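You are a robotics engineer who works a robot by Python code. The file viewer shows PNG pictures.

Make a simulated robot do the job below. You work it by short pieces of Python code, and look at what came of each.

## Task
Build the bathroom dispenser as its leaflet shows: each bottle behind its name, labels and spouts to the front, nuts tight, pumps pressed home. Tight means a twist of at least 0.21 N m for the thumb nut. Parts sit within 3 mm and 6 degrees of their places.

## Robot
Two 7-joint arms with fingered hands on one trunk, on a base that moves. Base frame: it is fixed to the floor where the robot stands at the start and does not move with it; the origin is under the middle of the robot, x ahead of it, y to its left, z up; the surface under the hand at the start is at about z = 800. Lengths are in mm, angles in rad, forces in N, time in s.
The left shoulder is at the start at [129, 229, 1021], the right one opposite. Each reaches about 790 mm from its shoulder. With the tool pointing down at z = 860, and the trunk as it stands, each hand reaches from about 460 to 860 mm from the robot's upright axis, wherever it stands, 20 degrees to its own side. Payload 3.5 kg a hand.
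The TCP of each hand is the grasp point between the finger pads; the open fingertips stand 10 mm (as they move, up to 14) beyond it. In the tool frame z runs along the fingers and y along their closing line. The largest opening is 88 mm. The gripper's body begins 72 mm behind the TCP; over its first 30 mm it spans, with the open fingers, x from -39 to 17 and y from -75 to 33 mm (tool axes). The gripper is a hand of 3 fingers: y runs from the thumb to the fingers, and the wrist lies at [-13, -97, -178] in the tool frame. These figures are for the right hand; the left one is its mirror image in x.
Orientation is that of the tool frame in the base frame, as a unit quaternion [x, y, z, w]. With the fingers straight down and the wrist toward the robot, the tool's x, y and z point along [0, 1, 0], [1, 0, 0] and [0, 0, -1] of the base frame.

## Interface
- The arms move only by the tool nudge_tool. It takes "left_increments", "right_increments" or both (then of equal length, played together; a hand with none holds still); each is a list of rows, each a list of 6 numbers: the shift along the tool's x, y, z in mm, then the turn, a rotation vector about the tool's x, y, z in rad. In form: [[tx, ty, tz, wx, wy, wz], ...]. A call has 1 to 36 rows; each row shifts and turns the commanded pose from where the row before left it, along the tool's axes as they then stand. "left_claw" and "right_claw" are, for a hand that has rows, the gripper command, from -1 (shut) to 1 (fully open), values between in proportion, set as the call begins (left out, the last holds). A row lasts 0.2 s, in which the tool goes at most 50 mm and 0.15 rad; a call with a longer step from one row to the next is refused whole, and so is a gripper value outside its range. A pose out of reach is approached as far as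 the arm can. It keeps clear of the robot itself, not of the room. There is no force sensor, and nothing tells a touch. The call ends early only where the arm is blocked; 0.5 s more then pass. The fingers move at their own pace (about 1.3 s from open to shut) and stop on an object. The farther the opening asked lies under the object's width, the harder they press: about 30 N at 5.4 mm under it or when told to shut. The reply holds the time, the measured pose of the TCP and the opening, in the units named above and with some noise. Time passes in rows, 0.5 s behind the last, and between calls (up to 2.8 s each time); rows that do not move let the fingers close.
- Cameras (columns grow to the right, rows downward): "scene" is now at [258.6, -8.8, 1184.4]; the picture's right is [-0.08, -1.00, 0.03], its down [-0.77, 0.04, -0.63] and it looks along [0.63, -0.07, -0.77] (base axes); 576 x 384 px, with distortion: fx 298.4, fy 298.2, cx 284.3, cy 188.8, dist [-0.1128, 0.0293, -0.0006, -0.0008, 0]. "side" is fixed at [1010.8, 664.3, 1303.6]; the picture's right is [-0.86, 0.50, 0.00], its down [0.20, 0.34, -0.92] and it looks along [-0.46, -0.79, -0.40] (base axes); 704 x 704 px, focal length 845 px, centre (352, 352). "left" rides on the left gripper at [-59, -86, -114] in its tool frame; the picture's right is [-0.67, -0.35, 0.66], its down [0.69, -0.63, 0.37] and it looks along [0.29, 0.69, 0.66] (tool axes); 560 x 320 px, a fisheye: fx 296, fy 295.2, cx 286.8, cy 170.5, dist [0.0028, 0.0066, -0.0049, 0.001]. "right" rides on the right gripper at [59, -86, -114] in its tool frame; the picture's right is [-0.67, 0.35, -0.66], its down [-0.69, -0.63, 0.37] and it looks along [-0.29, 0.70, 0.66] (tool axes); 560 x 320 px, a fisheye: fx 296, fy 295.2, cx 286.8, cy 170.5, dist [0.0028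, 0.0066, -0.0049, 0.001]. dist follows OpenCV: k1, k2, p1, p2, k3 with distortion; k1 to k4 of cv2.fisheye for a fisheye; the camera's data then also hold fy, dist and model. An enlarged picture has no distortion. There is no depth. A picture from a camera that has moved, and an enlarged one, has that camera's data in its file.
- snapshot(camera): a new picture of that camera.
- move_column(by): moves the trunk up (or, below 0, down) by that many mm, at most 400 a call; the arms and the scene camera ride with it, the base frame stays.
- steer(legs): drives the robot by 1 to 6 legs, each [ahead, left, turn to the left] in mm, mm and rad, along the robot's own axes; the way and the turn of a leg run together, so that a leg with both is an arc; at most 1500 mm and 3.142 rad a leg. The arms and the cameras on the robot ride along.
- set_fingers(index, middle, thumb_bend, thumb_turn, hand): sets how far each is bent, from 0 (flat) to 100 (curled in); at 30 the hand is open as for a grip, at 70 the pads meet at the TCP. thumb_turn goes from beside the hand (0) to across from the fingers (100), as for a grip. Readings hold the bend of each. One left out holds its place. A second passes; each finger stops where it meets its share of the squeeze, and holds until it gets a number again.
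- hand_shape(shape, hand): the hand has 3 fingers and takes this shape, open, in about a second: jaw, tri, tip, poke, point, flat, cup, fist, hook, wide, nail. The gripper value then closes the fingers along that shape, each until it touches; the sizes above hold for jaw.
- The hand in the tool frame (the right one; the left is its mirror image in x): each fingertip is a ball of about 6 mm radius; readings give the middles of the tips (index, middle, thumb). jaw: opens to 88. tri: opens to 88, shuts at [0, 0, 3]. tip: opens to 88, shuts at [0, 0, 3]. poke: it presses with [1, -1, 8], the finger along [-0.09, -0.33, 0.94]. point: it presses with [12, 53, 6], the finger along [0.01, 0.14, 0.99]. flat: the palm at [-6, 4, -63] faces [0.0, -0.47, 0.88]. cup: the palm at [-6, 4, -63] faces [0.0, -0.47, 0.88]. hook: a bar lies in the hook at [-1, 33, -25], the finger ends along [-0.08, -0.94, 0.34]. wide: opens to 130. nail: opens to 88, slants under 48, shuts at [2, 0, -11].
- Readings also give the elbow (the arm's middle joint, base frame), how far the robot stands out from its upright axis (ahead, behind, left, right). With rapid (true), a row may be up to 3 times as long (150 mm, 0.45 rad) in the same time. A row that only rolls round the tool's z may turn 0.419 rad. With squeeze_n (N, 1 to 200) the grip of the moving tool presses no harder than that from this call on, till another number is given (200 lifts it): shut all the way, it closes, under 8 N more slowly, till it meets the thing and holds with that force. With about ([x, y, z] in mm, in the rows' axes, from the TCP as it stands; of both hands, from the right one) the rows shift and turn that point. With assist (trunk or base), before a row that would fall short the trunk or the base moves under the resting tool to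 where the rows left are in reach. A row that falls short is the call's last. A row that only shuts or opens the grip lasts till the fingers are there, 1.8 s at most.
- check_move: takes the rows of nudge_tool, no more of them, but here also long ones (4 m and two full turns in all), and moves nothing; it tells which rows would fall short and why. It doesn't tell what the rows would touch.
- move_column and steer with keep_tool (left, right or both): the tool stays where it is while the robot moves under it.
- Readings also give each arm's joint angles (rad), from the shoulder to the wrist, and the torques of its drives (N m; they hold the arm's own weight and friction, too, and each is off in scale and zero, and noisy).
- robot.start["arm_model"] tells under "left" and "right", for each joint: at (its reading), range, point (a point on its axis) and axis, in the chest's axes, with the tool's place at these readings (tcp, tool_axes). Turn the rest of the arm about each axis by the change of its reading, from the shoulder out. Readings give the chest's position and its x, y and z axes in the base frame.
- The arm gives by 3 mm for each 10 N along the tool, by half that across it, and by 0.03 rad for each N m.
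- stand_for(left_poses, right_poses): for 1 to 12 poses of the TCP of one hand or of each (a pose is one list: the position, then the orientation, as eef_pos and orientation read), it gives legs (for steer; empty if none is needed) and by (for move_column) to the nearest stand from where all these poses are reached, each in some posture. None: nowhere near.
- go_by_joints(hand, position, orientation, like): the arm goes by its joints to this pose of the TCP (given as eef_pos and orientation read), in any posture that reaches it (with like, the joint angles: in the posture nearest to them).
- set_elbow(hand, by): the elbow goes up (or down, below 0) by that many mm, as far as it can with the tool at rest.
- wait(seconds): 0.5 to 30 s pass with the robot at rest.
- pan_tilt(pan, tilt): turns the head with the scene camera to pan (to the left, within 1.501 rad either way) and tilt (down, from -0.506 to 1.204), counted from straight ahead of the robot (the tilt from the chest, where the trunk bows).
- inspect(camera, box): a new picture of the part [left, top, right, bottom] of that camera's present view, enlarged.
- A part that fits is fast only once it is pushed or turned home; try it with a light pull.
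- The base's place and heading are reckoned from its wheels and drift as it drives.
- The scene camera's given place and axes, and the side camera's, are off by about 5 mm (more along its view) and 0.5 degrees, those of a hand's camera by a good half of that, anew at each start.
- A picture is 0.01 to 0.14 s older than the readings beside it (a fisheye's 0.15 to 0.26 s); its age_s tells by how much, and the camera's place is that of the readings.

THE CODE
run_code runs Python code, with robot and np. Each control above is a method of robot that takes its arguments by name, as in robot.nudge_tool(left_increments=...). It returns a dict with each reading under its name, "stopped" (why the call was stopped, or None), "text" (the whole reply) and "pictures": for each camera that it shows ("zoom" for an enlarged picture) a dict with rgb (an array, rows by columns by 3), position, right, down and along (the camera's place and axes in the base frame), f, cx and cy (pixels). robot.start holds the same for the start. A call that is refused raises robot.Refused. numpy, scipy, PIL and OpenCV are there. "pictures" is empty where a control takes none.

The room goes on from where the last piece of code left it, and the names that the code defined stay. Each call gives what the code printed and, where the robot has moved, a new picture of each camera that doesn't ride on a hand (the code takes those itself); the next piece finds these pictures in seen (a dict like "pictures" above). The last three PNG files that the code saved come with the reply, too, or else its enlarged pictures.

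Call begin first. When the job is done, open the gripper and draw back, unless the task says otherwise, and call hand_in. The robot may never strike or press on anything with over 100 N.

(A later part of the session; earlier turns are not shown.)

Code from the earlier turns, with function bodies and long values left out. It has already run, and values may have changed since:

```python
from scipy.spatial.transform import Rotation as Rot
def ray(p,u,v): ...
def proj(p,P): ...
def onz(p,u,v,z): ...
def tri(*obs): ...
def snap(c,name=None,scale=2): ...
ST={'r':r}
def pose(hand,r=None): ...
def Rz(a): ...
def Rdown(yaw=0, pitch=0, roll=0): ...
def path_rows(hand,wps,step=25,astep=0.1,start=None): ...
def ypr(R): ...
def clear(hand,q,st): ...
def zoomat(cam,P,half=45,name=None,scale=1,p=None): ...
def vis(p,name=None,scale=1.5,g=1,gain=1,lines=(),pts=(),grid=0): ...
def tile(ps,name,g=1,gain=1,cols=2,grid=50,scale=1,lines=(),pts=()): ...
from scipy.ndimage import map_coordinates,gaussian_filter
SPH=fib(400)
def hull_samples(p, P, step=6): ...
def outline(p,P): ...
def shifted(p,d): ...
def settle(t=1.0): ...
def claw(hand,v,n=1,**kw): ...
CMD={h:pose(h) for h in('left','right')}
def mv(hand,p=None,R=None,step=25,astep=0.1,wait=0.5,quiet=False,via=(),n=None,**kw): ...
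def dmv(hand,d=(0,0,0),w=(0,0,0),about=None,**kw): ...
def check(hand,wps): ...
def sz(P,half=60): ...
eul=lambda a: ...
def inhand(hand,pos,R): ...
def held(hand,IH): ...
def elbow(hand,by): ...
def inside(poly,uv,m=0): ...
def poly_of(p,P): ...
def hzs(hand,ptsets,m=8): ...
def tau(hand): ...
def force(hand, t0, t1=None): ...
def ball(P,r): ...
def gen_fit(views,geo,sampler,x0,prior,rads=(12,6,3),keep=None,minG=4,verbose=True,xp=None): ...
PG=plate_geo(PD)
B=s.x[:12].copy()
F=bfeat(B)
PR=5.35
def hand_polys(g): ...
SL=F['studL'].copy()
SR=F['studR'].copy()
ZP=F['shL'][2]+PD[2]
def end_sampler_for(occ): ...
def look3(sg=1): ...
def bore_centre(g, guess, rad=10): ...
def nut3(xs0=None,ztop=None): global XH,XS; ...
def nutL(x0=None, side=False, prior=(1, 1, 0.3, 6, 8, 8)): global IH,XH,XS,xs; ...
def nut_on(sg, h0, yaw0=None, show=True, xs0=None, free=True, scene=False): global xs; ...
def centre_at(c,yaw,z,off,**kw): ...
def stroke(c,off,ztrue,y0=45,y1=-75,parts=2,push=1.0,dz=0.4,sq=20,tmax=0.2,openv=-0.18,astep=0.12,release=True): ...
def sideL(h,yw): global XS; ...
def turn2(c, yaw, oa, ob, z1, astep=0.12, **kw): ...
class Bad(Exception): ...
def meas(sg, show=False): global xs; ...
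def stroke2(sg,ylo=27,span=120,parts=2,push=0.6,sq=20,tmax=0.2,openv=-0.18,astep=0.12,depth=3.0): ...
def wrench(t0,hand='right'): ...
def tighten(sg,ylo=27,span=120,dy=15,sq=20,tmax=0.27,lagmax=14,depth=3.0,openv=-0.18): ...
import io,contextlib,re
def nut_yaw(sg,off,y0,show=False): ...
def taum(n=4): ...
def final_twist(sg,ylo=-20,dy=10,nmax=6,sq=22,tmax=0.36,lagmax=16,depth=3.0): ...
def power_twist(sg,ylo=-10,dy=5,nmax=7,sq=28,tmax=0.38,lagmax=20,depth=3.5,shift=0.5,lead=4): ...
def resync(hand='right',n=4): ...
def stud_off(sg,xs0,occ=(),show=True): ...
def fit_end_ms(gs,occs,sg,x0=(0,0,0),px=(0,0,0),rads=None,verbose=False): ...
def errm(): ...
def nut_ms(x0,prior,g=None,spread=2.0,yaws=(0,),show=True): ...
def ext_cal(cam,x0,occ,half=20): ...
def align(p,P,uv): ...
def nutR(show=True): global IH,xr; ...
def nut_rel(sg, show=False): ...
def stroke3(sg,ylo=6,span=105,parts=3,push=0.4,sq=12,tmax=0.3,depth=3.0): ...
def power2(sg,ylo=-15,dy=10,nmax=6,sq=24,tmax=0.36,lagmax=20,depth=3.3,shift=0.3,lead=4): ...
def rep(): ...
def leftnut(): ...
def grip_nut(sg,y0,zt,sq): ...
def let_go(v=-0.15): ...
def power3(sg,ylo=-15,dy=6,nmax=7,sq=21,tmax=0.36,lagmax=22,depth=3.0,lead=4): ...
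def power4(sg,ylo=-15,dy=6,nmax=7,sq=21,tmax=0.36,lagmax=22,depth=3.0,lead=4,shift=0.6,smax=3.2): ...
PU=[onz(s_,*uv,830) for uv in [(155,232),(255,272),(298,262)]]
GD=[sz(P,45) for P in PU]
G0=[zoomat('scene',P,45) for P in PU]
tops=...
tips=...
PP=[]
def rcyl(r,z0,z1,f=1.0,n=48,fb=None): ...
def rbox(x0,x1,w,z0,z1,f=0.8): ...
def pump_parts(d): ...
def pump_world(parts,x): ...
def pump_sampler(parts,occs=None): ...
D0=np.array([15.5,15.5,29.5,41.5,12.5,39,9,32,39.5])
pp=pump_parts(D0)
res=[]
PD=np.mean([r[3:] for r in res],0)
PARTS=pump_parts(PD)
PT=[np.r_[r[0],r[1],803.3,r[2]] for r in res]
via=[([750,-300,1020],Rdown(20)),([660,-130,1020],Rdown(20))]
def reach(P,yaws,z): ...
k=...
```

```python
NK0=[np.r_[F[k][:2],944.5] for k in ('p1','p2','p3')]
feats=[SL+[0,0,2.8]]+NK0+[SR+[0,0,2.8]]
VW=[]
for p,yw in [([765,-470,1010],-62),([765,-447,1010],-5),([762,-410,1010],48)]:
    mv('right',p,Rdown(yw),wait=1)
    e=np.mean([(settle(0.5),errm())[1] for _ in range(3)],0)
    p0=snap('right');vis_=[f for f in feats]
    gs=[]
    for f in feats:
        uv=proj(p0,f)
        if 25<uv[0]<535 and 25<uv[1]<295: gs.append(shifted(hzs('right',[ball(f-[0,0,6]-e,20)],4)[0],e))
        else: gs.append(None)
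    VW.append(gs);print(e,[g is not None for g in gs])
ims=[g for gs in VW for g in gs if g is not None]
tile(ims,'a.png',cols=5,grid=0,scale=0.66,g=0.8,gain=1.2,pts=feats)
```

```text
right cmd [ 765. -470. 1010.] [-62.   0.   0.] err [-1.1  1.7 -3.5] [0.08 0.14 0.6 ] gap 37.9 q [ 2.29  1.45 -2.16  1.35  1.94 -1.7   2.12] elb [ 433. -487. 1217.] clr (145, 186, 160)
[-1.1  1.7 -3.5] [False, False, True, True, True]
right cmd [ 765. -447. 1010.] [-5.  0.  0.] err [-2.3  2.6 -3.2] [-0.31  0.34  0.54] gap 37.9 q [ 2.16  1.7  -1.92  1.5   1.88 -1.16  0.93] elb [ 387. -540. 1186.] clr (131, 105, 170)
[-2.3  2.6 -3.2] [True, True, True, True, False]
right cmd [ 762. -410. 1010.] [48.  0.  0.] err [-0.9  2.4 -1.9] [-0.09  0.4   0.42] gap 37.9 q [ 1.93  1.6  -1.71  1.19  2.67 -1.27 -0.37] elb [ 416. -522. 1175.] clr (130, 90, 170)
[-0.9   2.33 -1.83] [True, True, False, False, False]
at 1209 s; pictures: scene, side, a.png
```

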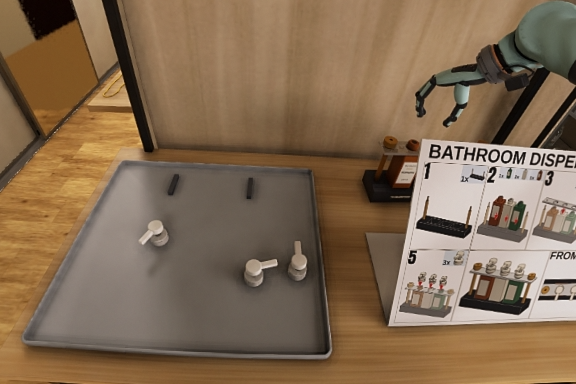

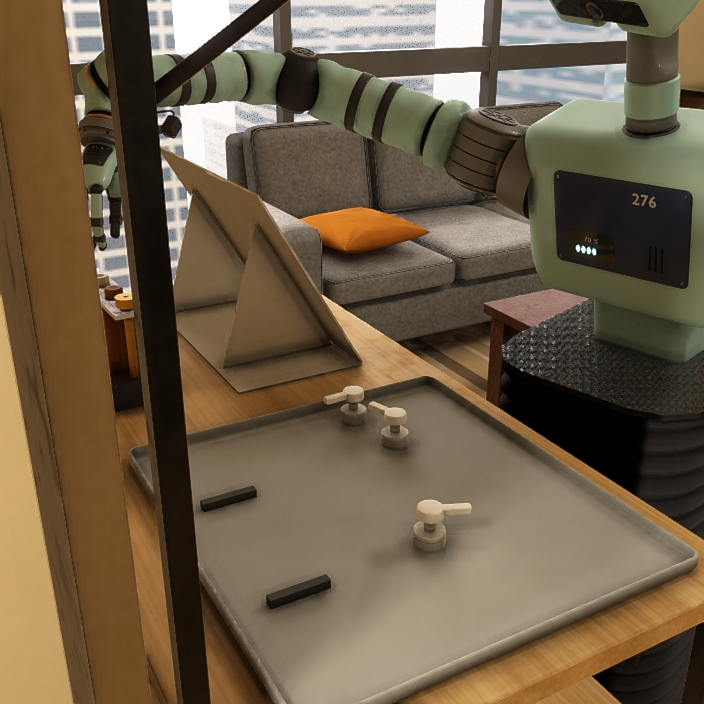

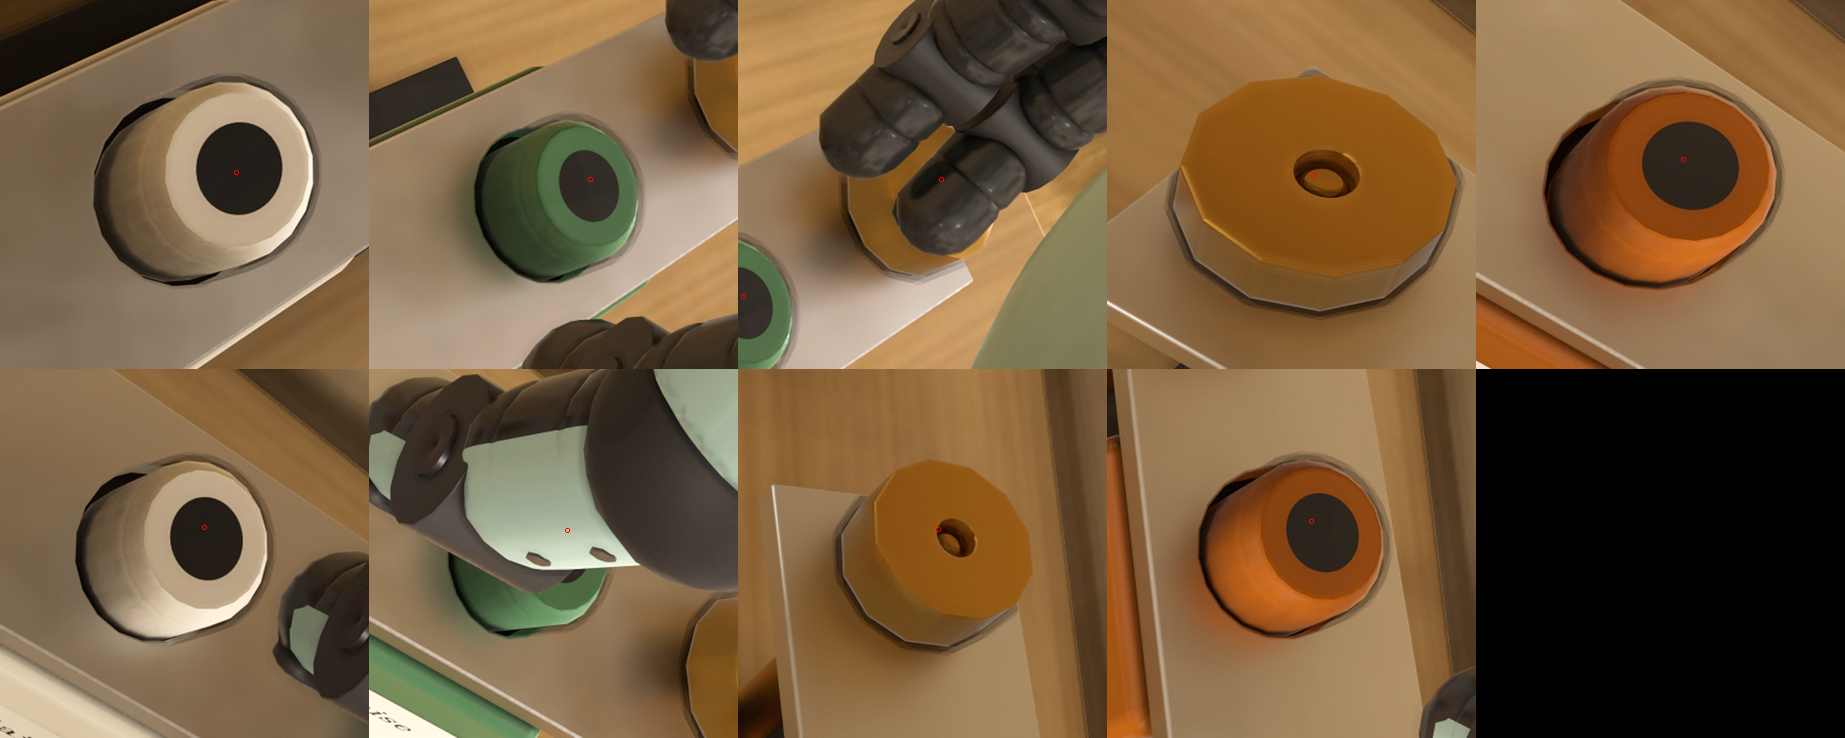

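```python
def disc_centre(g,P):
    a=np.array(ray(g,*proj(g,P))[1]);e1=np.cross(a,[0,0,1]);e1/=np.linalg.norm(e1);e2=np.cross(a,e1)
    im=g['rgb'].astype(float).max(2);u0=proj(g,P)
    from scipy.ndimage import label,center_of_mass
    lab,n=label(gaussian_filter(im,1)<62);l=lab[int(u0[1]),int(u0[0])]
    v,u=center_of_mass(lab==l);return (u,v),(lab==l).sum()
obs={1:[],2:[],3:[]}
for vi,gs in enumerate(VW):
    for k in (1,2,3):
        g=gs[k]
        if g is None or (vi,k)==(1,3): continue
        uv,A_=disc_centre(g,NK0[k-1]);obs[k].append((g,*uv));print(vi,k,(onz(g,*uv,944.5)-NK0[k-1]).round(2),A_)
for k in (1,2): P,e=tri(*obs[k]);print(k,P-NK0[k-1],e)
g=VW[2][0]
with contextlib.redirect_stdout(io.StringIO()):
    best=None
    hp=hand_polys;hand_polys=lambda g:[]
    x,_=nut_ms(np.r_[feats[0]+[0,-2,0],13],(2,2,1,10),g=g,yaws=(-10,0,10));hand_polys=hp
print('nut A',x-np.r_[feats[0],0])
```

```text
0 2 [ 0.21 -0.52  0.  ] 14262
0 3 [-0.96  0.74  0.  ] 8001
1 1 [-0.22 -1.23  0.  ] 15480
1 2 [-1.24 -1.23  0.  ] 10797
2 1 [ 1.73 -1.82  0.  ] 10373
1 [ 0.78 -1.57 -0.1 ] [0.9, 0.9]
2 [ 0.1  -2.17 -2.96] [0.2, 0.2]
nut A [ 3.24 -0.86 -0.32 13.08]
at 1209 s; pictures: a.png
```

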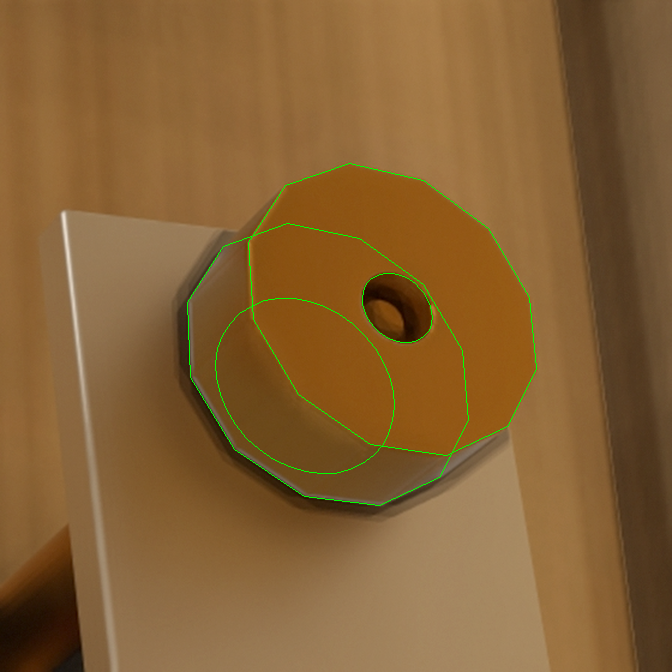

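```python
NK=[NK0[0]+[0.8,-1.5,0],NK0[1]+[-0.5,-0.9,0],NK0[2]+[-1.0,0.5,0]]
def finger_polys(g):
    pc,Rc=CMD['right'];tt=np.array(ST['r']['right_fingertips']);out=hand_polys(g)
    S_=lambda L:np.concatenate([SPH[::8]*r+c for c,r in L])@Rc.T+pc
    return out
def pump_ms(x0,prior,g=None,spread=2.0,show=True,extra=(),name='a.png',rads=(20,12,6,3)):
    x0=np.array(x0,float);W0=np.concatenate(pump_world(PARTS,x0))
    g=g or hzs('right',[np.r_[W0,ball(x0[:3]+[0,0,20],26)]],6)[0]
    smp=pump_sampler(PARTS,{id(g['rgb']):hand_polys(g)+list(extra)});geo=lambda x:np.concatenate(pump_world(PARTS,x));best=None
    for d in [(0,0),(spread,0),(-spread,0),(0,spread),(0,-spread)]:
        xi=x0.copy();xi[:2]+=d;f=io.StringIO()
        with contextlib.redirect_stdout(f): x=gen_fit([(g,None)],geo,smp,xi,prior,rads=rads,minG=2.5)
        inl=int(re.search(r'inl (\d+)',f.getvalue()).group(1));med=float(re.search(r'med ([\d.]+)',f.getvalue()).group(1));sc=inl-20*med
        if best is None or sc>best[0]: best=(sc,x,inl,med)
    x=best[1]
    if show: vis(g,name,1.4,0.8,1.2,lines=[outline(g,b) for b in pump_world(PARTS,x)])
    print('pump',x.round(2),'inl',best[2],'med',best[3],'base in tool',inhand('right',x[:3],np.eye(3))[0].round(2))
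    return x,g
def to_tray(P,yw,z=900):
    for p,y in [([750,-300,1020],30),([700,-210,1020],32),([640,-110,1010],36)]: mv('right',p,Rdown(y),wait=0,quiet=True)
    mv('right',[P[0],P[1],980],Rdown((36+yw)/2),wait=0);mv('right',[P[0],P[1],z],Rdown(yw));resync(n=3)
to_tray(PT[1],40)
claw('right',0.05)
x,g=pump_ms(PT[1],(3,3,1,4),spread=3,rads=(30,16,8,3))
```

```text
right cmd [ 750. -300. 1020.] [30.  0.  0.] err [-2.7  6.5 -1.1] [0.07 0.35 0.41] gap 37.9 q [ 2.18  1.54 -1.87  1.57  2.15 -1.04  0.43] elb [ 422. -508. 1202.] clr (137, 88, 159)
right cmd [ 700. -210. 1020.] [32.  0.  0.] err [-3.9  3.5 -0.9] [0.27 0.25 0.26] gap 37.9 q [ 2.27  1.47 -1.88  1.8   1.98 -1.02  0.78] elb [ 434. -488. 1221.] clr (116, 117, 160)
right cmd [ 640. -110. 1010.] [36.  0.  0.] err [-4.2  4.  -2. ] [-0.25  0.26  0.25] gap 37.9 q [ 2.34  1.27 -1.89  1.97  1.83 -1.    1.13] elb [ 454. -436. 1242.] clr (159, 202, 183)
right cmd [528.3  -71.87 980.  ] [38.  0.  0.] err [-5.1  -0.93 -3.  ] [-0.21  0.1   0.41] gap 37.9 q [ 2.43  1.18 -1.9   2.33  1.59 -1.05  1.67] elb [ 450. -410. 1263.] clr (206, 273, 211)
right cmd [528.3  -71.87 900.  ] [40.  0.  0.] err [-4.    2.57  0.2 ] [-0.01  0.26  0.1 ] gap 37.9 q [ 2.2   1.11 -1.93  2.35  1.24 -1.03  1.83] elb [ 487. -396. 1222.] clr (150, 246, 210)
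resync [-4.1  2.5  0.3] [-0.01  0.26  0.1 ]
right gap 44.7 tips [[8.2, 28.1, 3.2], [-6.7, 28.6, 3.2], [0.1, -28.5, 1.6]] bend [50.0, 49.0, 51.0, 100.0] None
pump [530.52 -71.17 803.81 -74.75] inl 266 med 0.24 base in tool [-5.45  3.68 96.49]
at 1220 s; pictures: scene, side, a.png
```

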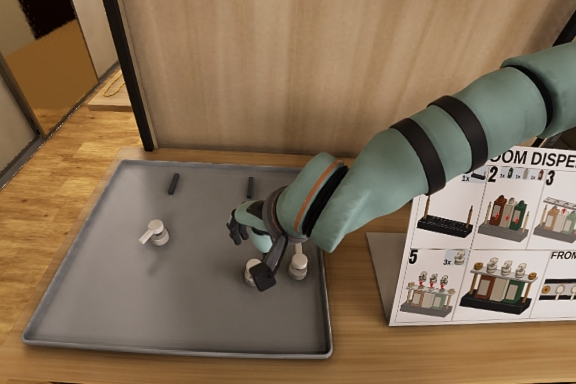

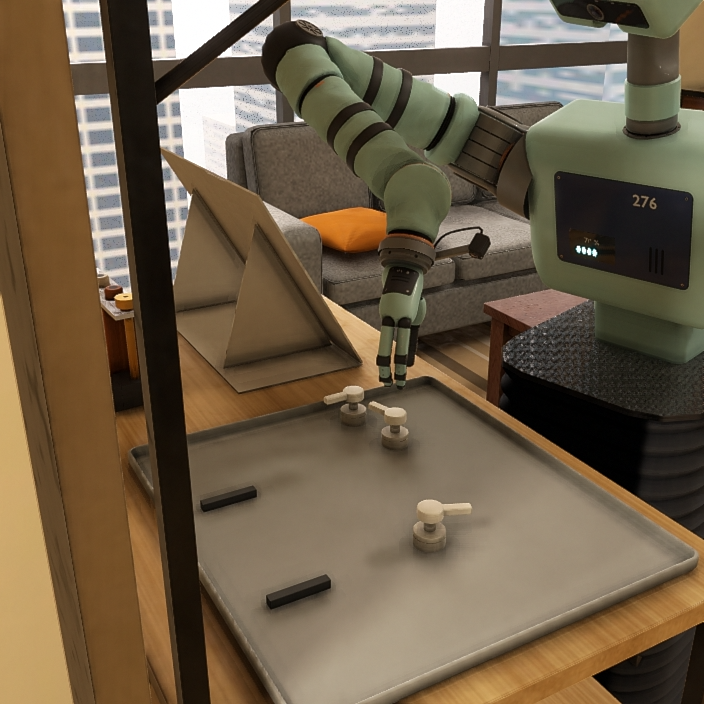

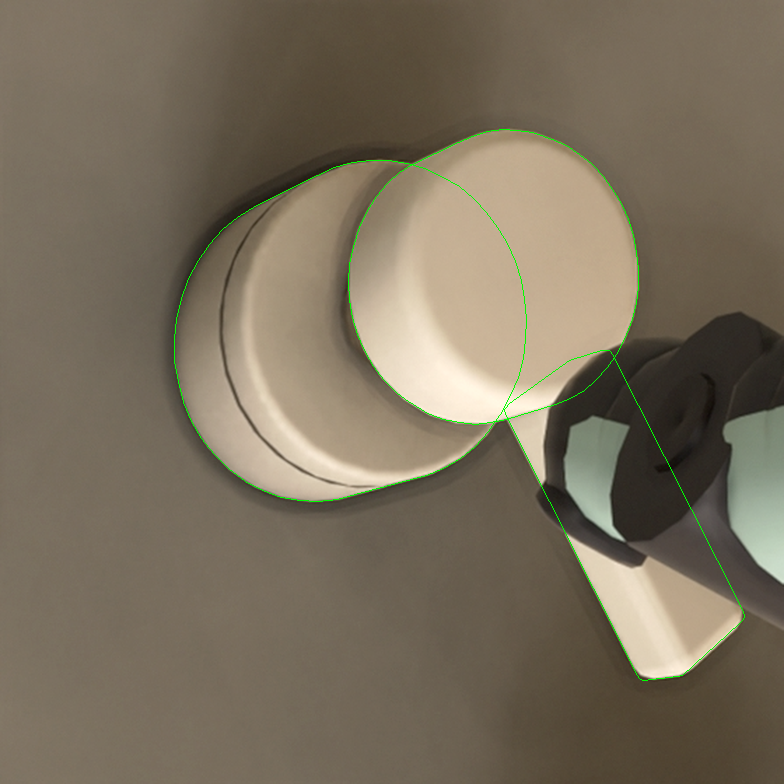

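```python
CT=np.array([0,-0.7,0]);GZ=39.8
def approach_pump(x,yw,zb=803.3):
    centre_at(x[:3],yw,x[2]+GZ+22,np.zeros(3),step=15,quiet=True)
    x,g=pump_ms(x,(2,2,1,3),show=False)
    centre_at(x[:3],yw,x[2]+GZ,np.zeros(3),step=8,quiet=True)
    for k in range(5):
        x,g=pump_ms(x,(2,2,1,3));it=inhand('right',x[:3],np.eye(3))[0]
        if np.abs(it[:2]-CT[:2]).max()<0.8 and abs(it[2]-GZ)<1.0: break
        p0=CMD['right'][0];R=Rdown(yw);p=x[:3]-R@np.r_[CT[:2],GZ]
        mv('right',p0+(p-p0)*0.75,R,quiet=True)
    print('true z by readings',np.mean([(settle(0.5),pose('right')[0][2])[1] for _ in range(2)])-zb,'clr',clear('right',ST['r']['right_joint angles'],ST['r']))
    return x
x=approach_pump(x,40)
vis(sz(PT[1][:3]+[0,0,30],50),'b.png',1.1,0.8,1.2)
```

```text
pump [530.89 -72.37 805.42 -74.87] inl 208 med 0.25 base in tool [-1.15 -1.18 60.19]
right cmd [531.43 -71.92 845.22] [40.  0.  0.] err [-0.33 -3.08 -2.62] [-0.01  0.26  0.1 ] gap 44.8 q [ 2.02  1.05 -1.95  2.31  1.02 -1.04  1.92] elb [ 506. -384. 1178.] clr (111, 225, 228)
pump [529.76 -69.69 805.76 -74.86] inl 215 med 0.27 base in tool [ 2.78  0.15 39.47]
right cmd [530.58 -69.91 845.47] [40.  0.  0.] err [-0.78 -1.99 -2.17] [-0.01  0.26  0.1 ] gap 44.8 q [ 2.02  1.04 -1.94  2.31  1.03 -1.04  1.93] elb [ 504. -386. 1178.] clr (111, 228, 227)
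pump [530.18 -70.2  805.13 -76.04] inl 194 med 0.25 base in tool [ 0.04 -0.49 40.35]
true z by readings 40.0 clr (111, 228, 227)
at 1225 s; pictures: scene, side, a.png, b.png
```

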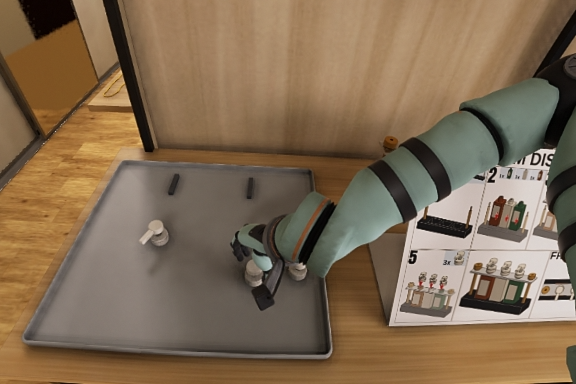

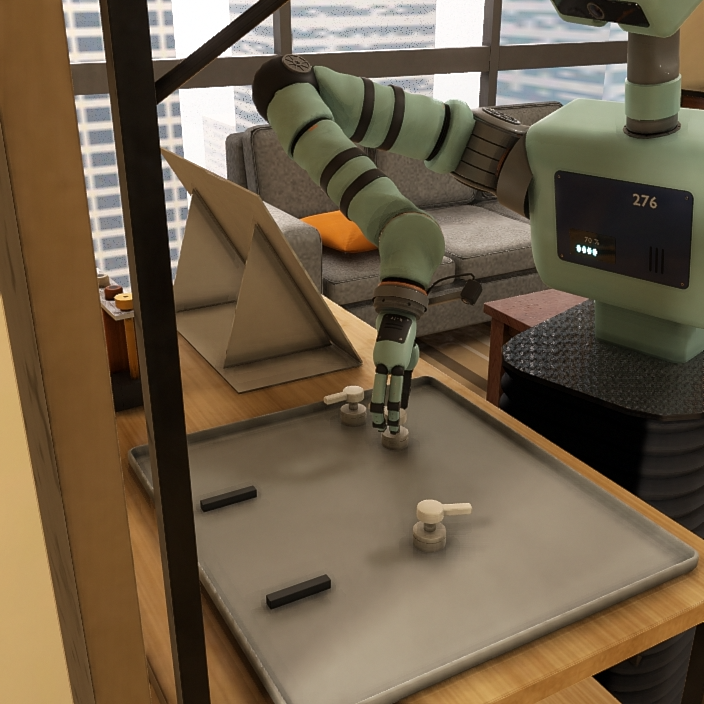

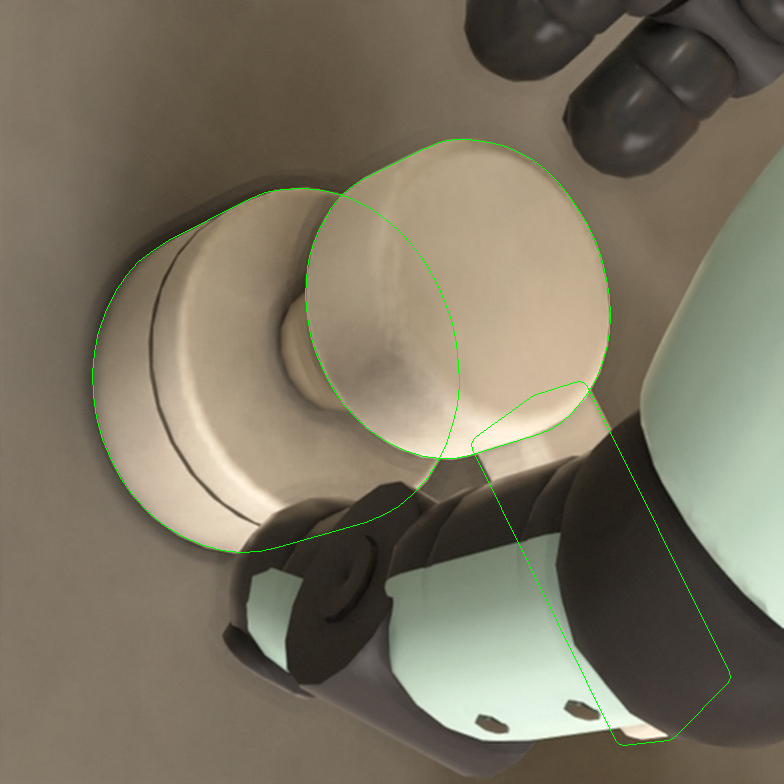

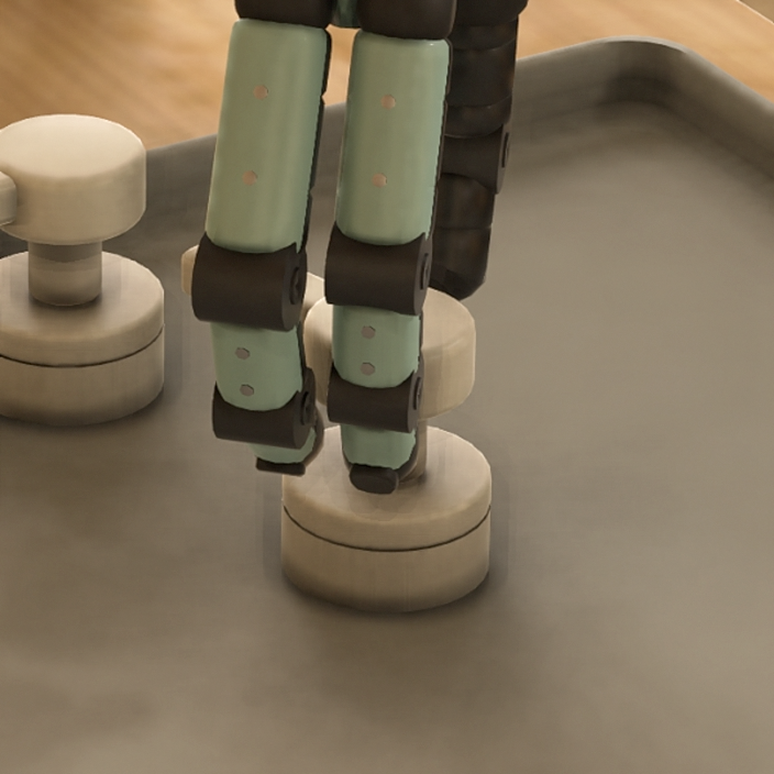

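```python
claw('right',-1,squeeze_n=14);settle(0.8);print(ST['r']['right_fingertips'],ST['r']['right_finger_gap'])
x6,g=pump_ms(np.r_[x[:3],-74.9,0,0],(2,2,1,4,3,3),show=False)
IH=inhand('right',x6[:3],eul(x6[3:6]))
dmv('right',(0,0,30),step=8,quiet=True)
def pump_now(show=True,extra=(),prior=(2,2,1,4,3,3)):
    global IH
    pn,Rn=held('right',IH)
    x6,g=pump_ms(np.r_[pn,Rot.from_matrix(Rn).as_euler('ZYX',degrees=True)],prior,show=show,spread=1.5,extra=extra)
    IH=inhand('right',x6[:3],eul(x6[3:6]));print('   tilt',np.degrees(eul(x6[3:6])[:2,2]).round(1),'phi %.1f'%((x6[3]-ypr(CMD['right'][1])[0])%360),'gap',ST['r']['right_finger_gap'])
    return x6,g
x6,g=pump_now()
q=sz(x6[:3]+[0,0,25],50);vis(q,'b.png',1.1,0.8,1.2,lines=[outline(q,b) for b in pump_world(PARTS,x6)])
```

```text
right gap 21.3 tips [[6.4, 14.7, 3.4], [-7.0, 13.6, 3.2], [0.2, -17.7, 2.3]] bend [63.0, 63.0, 58.0, 100.0] None
[[6.4, 14.7, 3.4], [-8.4, 14.4, 2.0], [-0.1, -16.7, 2.1]] 18.8
pump [529.23 -70.75 805.76 -76.87  -0.71  -0.53] inl 220 med 0.25 base in tool [ 0.22 -1.57 39.71]
right cmd [530.58 -69.91 875.47] [40.  0.  0.] err [-2.28 -2.49 -1.37] [-0.01  0.26  0.1 ] gap 18.8 q [ 2.13  1.08 -1.95  2.33  1.14 -1.02  1.88] elb [ 496. -392. 1200.] clr (130, 235, 216)
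pump [529.49 -71.01 835.79 -77.23  -1.13  -0.2 ] inl 217 med 0.25 base in tool [-0.14 -1.54 39.68]
   tilt [-0.1  1.2] phi 242.8 gap 18.8
at 1229 s; pictures: scene, side, a.png, b.png
```

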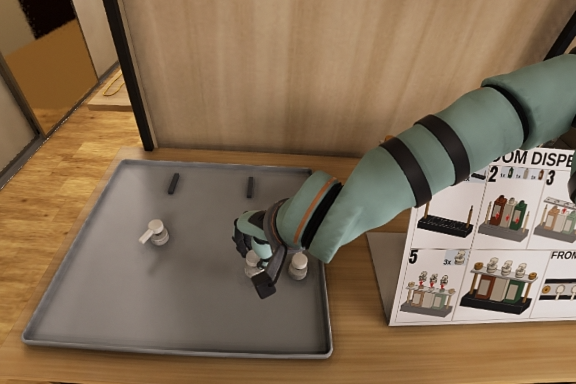

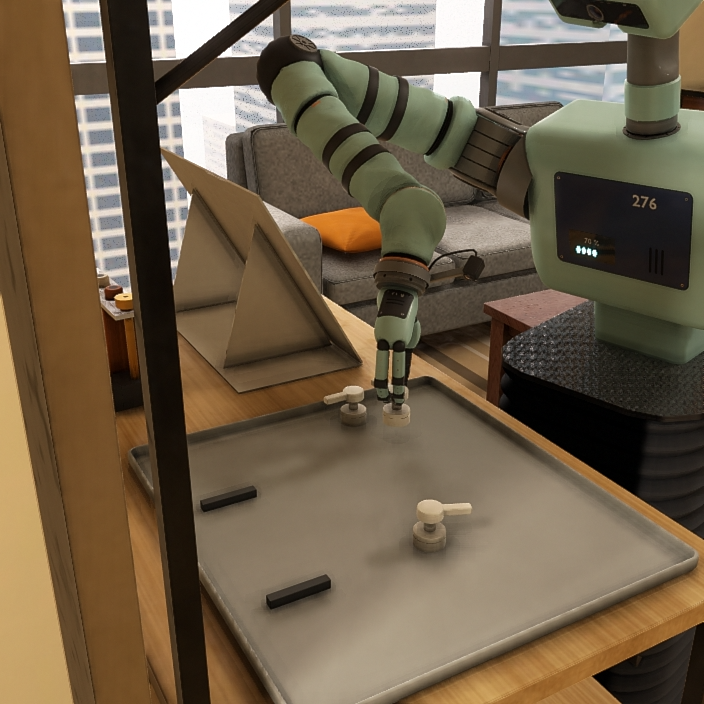

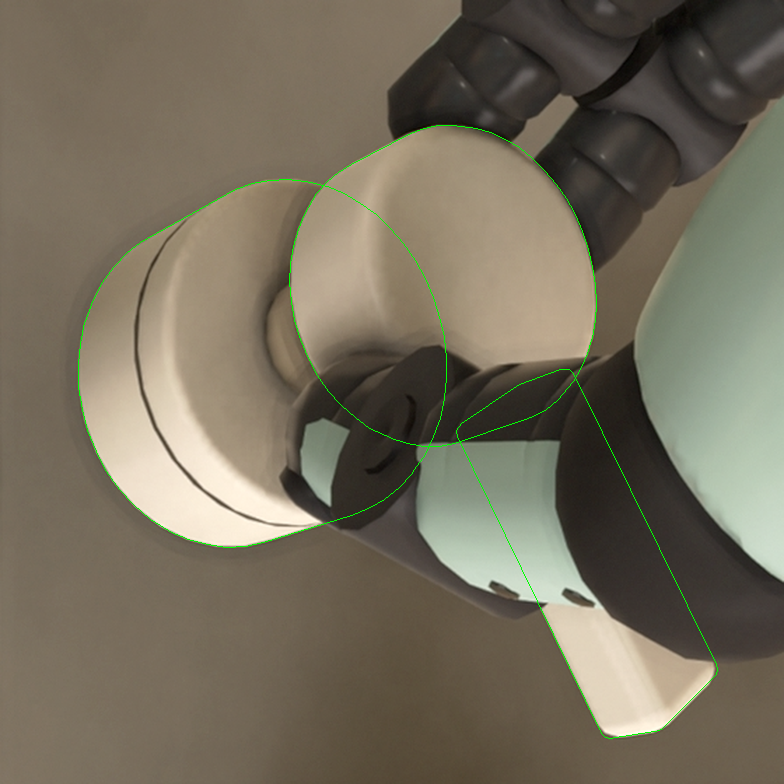

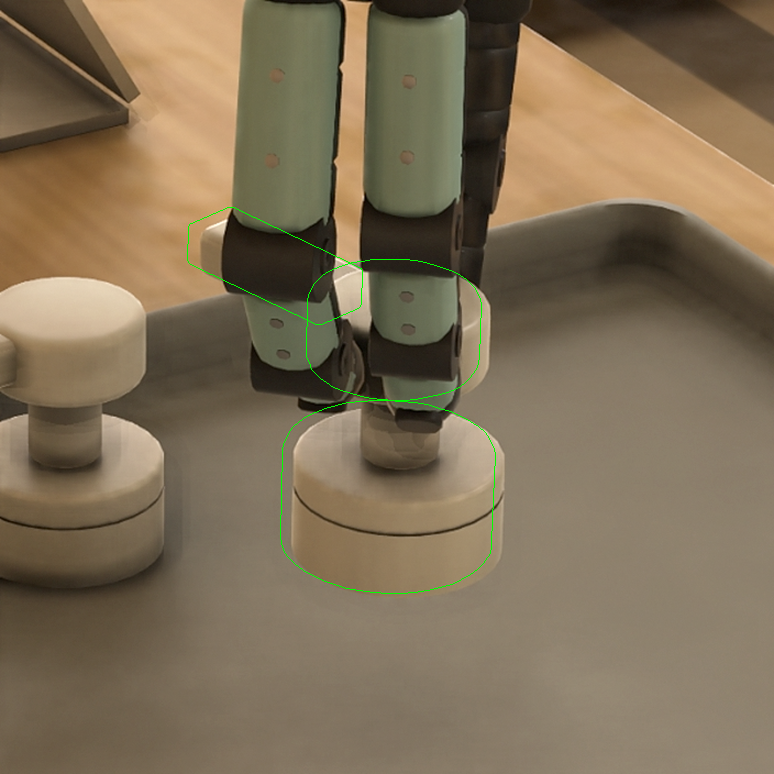

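```python
def to_stand(P,yw,z=1012):
    y0=ypr(CMD['right'][1])[0]
    mv('right',np.r_[CMD['right'][0][:2],985],Rdown(y0),wait=0,quiet=True)
    for p,y in [([640,-110,1018],min(y0,40)),([700,-210,1022],30),([752,-300,1022],15 if yw<0 else 35)]: mv('right',p,Rdown(y),wait=0,quiet=True)
    mv('right',[P[0],0.5*(P[1]-300),1022],Rdown(0.5*(yw+(15 if yw<0 else 35))),wait=0,quiet=True)
    mv('right',[P[0],P[1],z],Rdown(yw))
    if clear('right',ST['r']['right_joint angles'],ST['r'])[0]<110: elbow('right',50)
    resync(n=3)
to_stand(NK[2],-60.4)
x6,g=pump_now(False)
def neck_geo(k):
    c=NK[k];a=np.linspace(0,2*np.pi,48,endpoint=False)
    return np.concatenate([np.c_[c[0]+r*np.cos(a),c[1]+r*np.sin(a),np.full(48,z)] for r,z in ((11.9,ZP),(11.9,c[2]-3.0),(9.8,c[2]))])
BY=2.4
def plate_geo(by=None): return PG[:8]@Rz(BY if by is None else by).T+np.r_[B[0]-0.3,B[1]-0.8,ZP]
g2=hzs('right',[ball(NK[2]+[0,0,5],48)],4)[0]
vis(g2,'a.png',1.6,0.8,1.2,lines=[outline(g2,neck_geo(2)),outline(g2,plate_geo())]+[outline(g2,b) for b in pump_world(PARTS,x6)])
```

```text
right cmd [530.58 -69.91 985.  ] [40.  0.  0.] err [-3.68 -0.69 -2.8 ] [-0.06  0.15  0.1 ] gap 18.8 q [ 2.45  1.2  -1.91  2.3   1.63 -1.01  1.57] elb [ 448. -413. 1264.] clr (204, 269, 209)
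right cmd [ 640. -110. 1018.] [40.  0.  0.] err [-0.7  0.2 -3.7] [-0.01  0.51  0.1 ] gap 18.2 q [ 2.33  1.29 -1.88  1.94  1.9  -0.97  0.98] elb [ 453. -443. 1244.] clr (158, 194, 175)
right cmd [ 752. -300. 1022.] [15.  0.  0.] err [ 2.3 -0.5 -2.3] [0.14 0.18 0.53] gap 18.1 q [ 2.29  1.52 -2.    1.6   1.97 -1.05  0.81] elb [ 422. -500. 1210.] clr (137, 98, 157)
right cmd [ 767.93 -402.15 1022.  ] [-22.7   0.    0. ] err [ 1.27  1.25 -2.8 ] [-0.16  0.45  0.27] gap 18.1 q [ 2.34  1.54 -2.11  1.52  1.83 -1.33  1.48] elb [ 416. -502. 1215.] clr (144, 137, 156)
right cmd [ 767.93 -504.3  1012.  ] [-60.4   0.    0. ] err [ 3.87  0.3  -4.2 ] [-0.09  0.33  0.53] gap 18.1 q [ 2.27  1.48 -2.15  1.26  1.91 -1.63  1.97] elb [ 429. -495. 1209.] clr (144, 191, 161)
resync [ 3.77  0.3  -4.2 ] [-0.09  0.33  0.53]
pump [ 771.3  -502.03  968.25 -178.48   -0.37   -0.54] inl 221 med 0.23 base in tool [ 0.63 -1.92 39.55]
   tilt [ 0.4 -0.5] phi 241.9 gap 18.1
at 1242 s; pictures: scene, side, a.png
```

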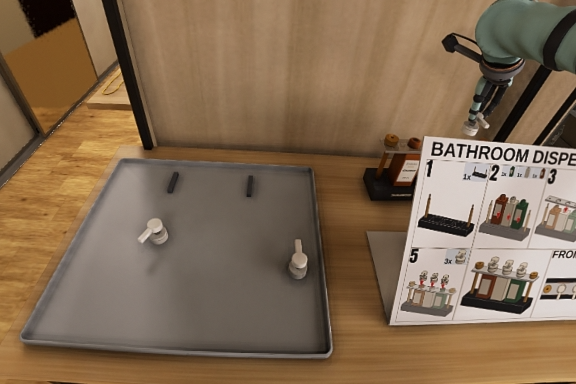

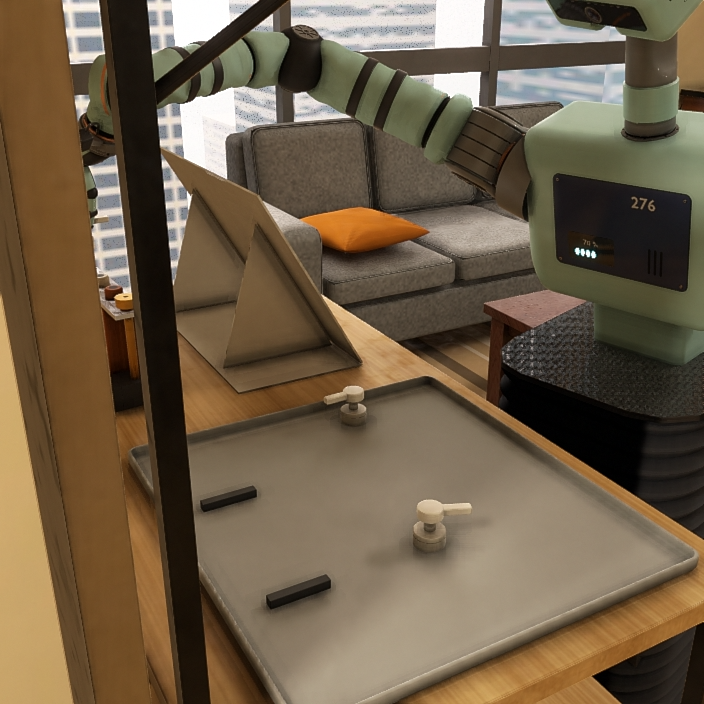

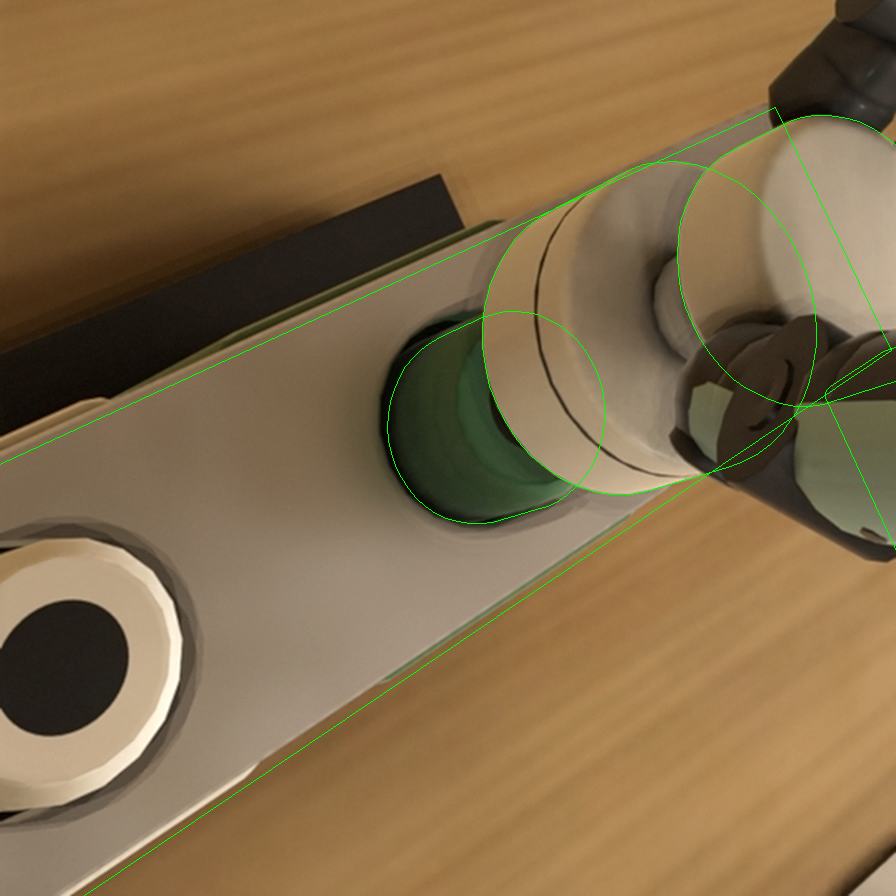

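```python
NK=[NK0[0]+[0.5,-0.9,0],NK0[1]+[-0.5,-0.9,0],NK0[2]+[-1.67,0.36,0]]
ZB=[]
def off_disc(kref):
    e=np.mean([errm()]+[(settle(0.5),errm())[1] for _ in range(2)],0)
    g=hzs('right',[ball(NK[kref]-e,17)],4)[0]
    uv,A_=disc_centre(shifted(g,e),NK[kref])
    P=onz(shifted(g,[0,0,e[2]]),*uv,NK[kref][2]);o=np.r_[(NK[kref]-P)[:2],e[2]]
    if np.abs(o-e).max()>3.5 or not 4000<A_<60000: raise Bad('disc %s %s %s'%(o,e,A_))
    return o,e
def pump_vs_neck(k,kref,show=True):
    o,e=off_disc(kref)
    with contextlib.redirect_stdout(io.StringIO()): x6,g=pump_now(False)
    d=x6[:3]+o-NK[k];R=eul(x6[3:6])
    print('off',o.round(1),'-read',(o-e).round(1),'| bottom-neck top',d.round(2),'spout %.1f'%(x6[3]%360),'tilt',np.degrees(R[:2,2]).round(1),'in tool',IH[0].round(1),'gap',ST['r']['right_finger_gap'])
    if show:
        q=shifted(hzs('right',[ball(NK[k]+[0,0,15]-o,42)],4)[0],o)
        vis(q,'a.png',1.5,0.8,1.2,lines=[outline(q,neck_geo(k)),outline(q,plate_geo())]+[outline(q,b+o) for b in pump_world(PARTS,x6)])
    return d,x6
d,x6=pump_vs_neck(2,1,False)
dmv('right',(-d[0],-d[1],-(d[2]-10)),w=(0,0,182.4-x6[3]%360),step=6,quiet=True)
d,x6=pump_vs_neck(2,1,False)
dmv('right',(-d[0]*.8,-d[1]*.8,-(d[2]-4)),step=4,quiet=True)
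d,x6=pump_vs_neck(2,1)
```

```text
off [-0.9  0.2  0. ] -read [-0.9  0.2  0. ] | bottom-neck top [ 3.15  2.52 23.66] spout 181.5 tilt [ 0.4 -0.5] in tool [ 0.6 -1.9 39.6] gap 18.1
off [-0.1 -0.1  1. ] -read [0.6 0.3 0. ] | bottom-neck top [ 0.93 -0.76 10.81] spout 180.9 tilt [ 0.5 -0.3] in tool [ 0.5 -1.3 39.8] gap 17.9
off [-1.1  0.4  0.8] -read [ 0.3 -0.2  0. ] | bottom-neck top [-1.11  0.24  4.  ] spout 182.8 tilt [ 0.4 -0.2] in tool [ 0.2 -1.4 39.7] gap 17.8
at 1247 s; pictures: scene, side, a.png
```

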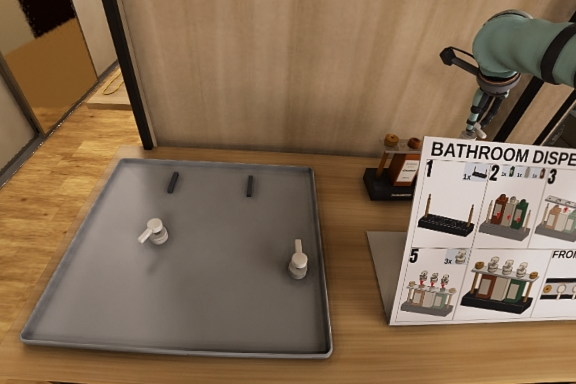

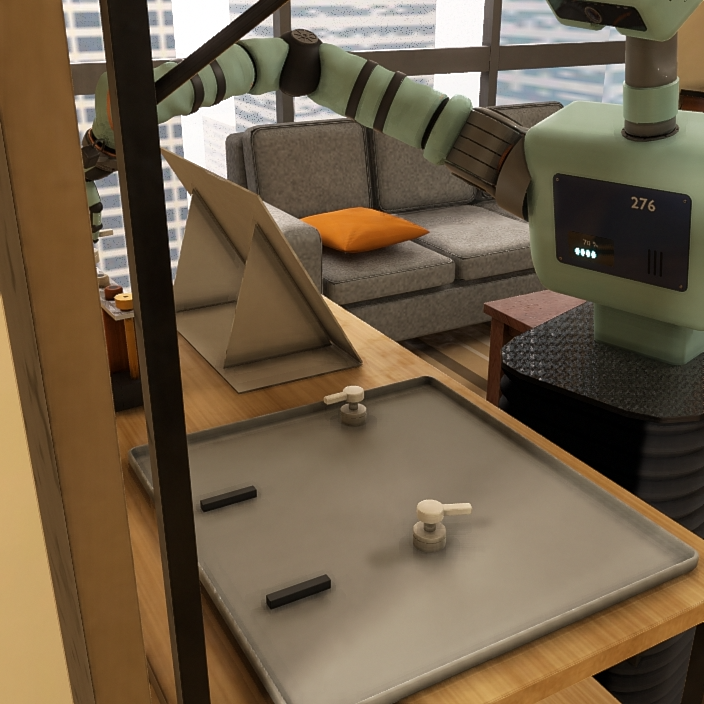

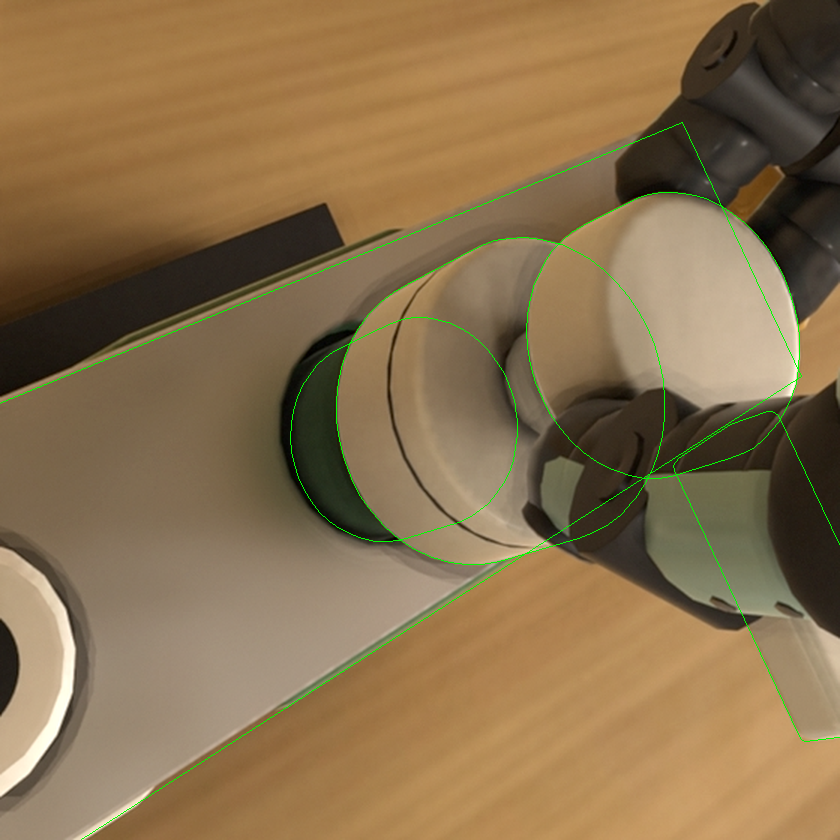

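```python
dmv('right',(1.2,-0.2,-2.0),quiet=True);t0=taum(2)
d,x6=pump_vs_neck(2,1,False)
def lower_pump(k,kref,d,t0,n=8,step=1.5,fmax=5):
    for i in range(n):
        c_=np.clip(-d[:2]*0.6,-0.8,0.8) if (np.hypot(*d[:2])>0.5 and d[2]>-2) else (0,0)
        dmv('right',(c_[0],c_[1],-step),wait=0,quiet=True);f=force('right',t0,0.5*(tau('right')+taum(1)));print('z %.1f F'%CMD['right'][0][2],f.round(1))
        d,x6=pump_vs_neck(k,kref,False)
        if f[2]>fmax or np.degrees(np.hypot(*eul(x6[3:6])[:2,2]))>6: break
    return pump_vs_neck(k,kref,True)
d,x6=lower_pump(2,1,d,t0)
```

```text
off [-1.   0.2  0.3] -read [-0.3  0.2  0. ] | bottom-neck top [ 0.2  -0.16  1.38] spout 182.7 tilt [ 0.5 -0.2] in tool [ 0.2 -1.4 39.7] gap 17.9
z 983.8 F [ 0.  -0.1  0.1]
off [-1.6  0.4  0.7] -read [-0.1 -0.5  0. ] | bottom-neck top [-0.37  0.33  0.49] spout 182.2 tilt [ 0.7 -0.5] in tool [ 0.3 -1.6 39.5] gap 17.9
z 982.3 F [ 0.   0.1 -0.1]
off [-1.8  0.6  1.1] -read [-0.1  0.6  0. ] | bottom-neck top [-0.55  0.36 -0.74] spout 182.2 tilt [ 0.7 -0.5] in tool [ 0.3 -1.5 39.6] gap 17.9
right cmd [ 769.33 -506.33  980.82] [-59.51   0.     0.  ] err [-1.73  1.63  1.98] [-0.12  0.44  0.11] gap 17.9 q [ 2.22  1.51 -2.15  1.32  1.87 -1.57  1.98] elb [ 431. -501. 1201.] clr (124, 179, 181)
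z 980.8 F [ 0.3 -0.5  0.3]
off [-1.6  0.7  1.9] -read [ 0.  -0.9  0. ] | bottom-neck top [ 0.5   0.16 -1.37] spout 182.1 tilt [-0.1 -0.3] in tool [ 0.7 -1.2 39.6] gap 17.9
z 979.3 F [-0.1 -0.2  1.5]
off [-0.8  0.5  2. ] -read [-0.9  1.2  0. ] | bottom-neck top [ 0.49 -0.04 -2.58] spout 182.1 tilt [ 0.6 -0.3] in tool [ 0.3 -1.5 39.4] gap 17.9
right cmd [ 769.03 -506.43  977.82] [-59.51   0.     0.  ] err [-2.93 -1.67  3.28] [-0.09  0.33  0.11] gap 18.2 q [ 2.22  1.51 -2.15  1.32  1.86 -1.57  1.98] elb [ 429. -497. 1200.] clr (123, 178, 182)
z 977.8 F [0.3 0.1 2.3]
off [-1.5 -0.   3.1] -read [1.4 1.6 0. ] | bottom-neck top [ 0.54  0.02 -2.93] spout 182.0 tilt [-1.  -1.3] in tool [ 1.3 -1.6 39.3] gap 18.4
right cmd [ 769.03 -506.43  976.32] [-59.51   0.     0.  ] err [-0.73  0.23  3.48] [-0.09  0.33  0.11] gap 18.6 q [ 2.21  1.5  -2.15  1.32  1.86 -1.56  1.98] elb [ 429. -500. 1202.] clr (122, 179, 182)
z 976.3 F [-0.2 -0.2  5. ]
off [-1.2  0.5  3.4] -read [-0.6  0.1  0. ] | bottom-neck top [ 0.51  0.11 -3.68] spout 181.8 tilt [-0.5 -0.4] in tool [ 0.7 -1.4 38.9] gap 18.6
right cmd [ 769.03 -506.43  974.82] [-59.51   0.     0.  ] err [-0.33  0.63  4.58] [-0.2   0.3   0.11] gap 18.5 q [ 2.21  1.5  -2.15  1.32  1.86 -1.56  1.99] elb [ 428. -503. 1200.] clr (122, 179, 183)
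z 974.8 F [ 0.1 -0.8  5.8]
off [-0.9  0.9  4.6] -read [-0.6  0.2  0. ] | bottom-neck top [ 0.48  0.14 -3.93] spout 181.8 tilt [-0.1 -0.7] in tool [ 0.3 -1.3 38.8] gap 18.5
off [-0.9  0.9  4.6] -read [-0.7  0.1  0. ] | bottom-neck top [ 0.47  0.1  -3.97] spout 181.8 tilt [-0.1 -0.7] in tool [ 0.3 -1.3 38.9] gap 18.5
at 1265 s; pictures: scene, side, a.png
```

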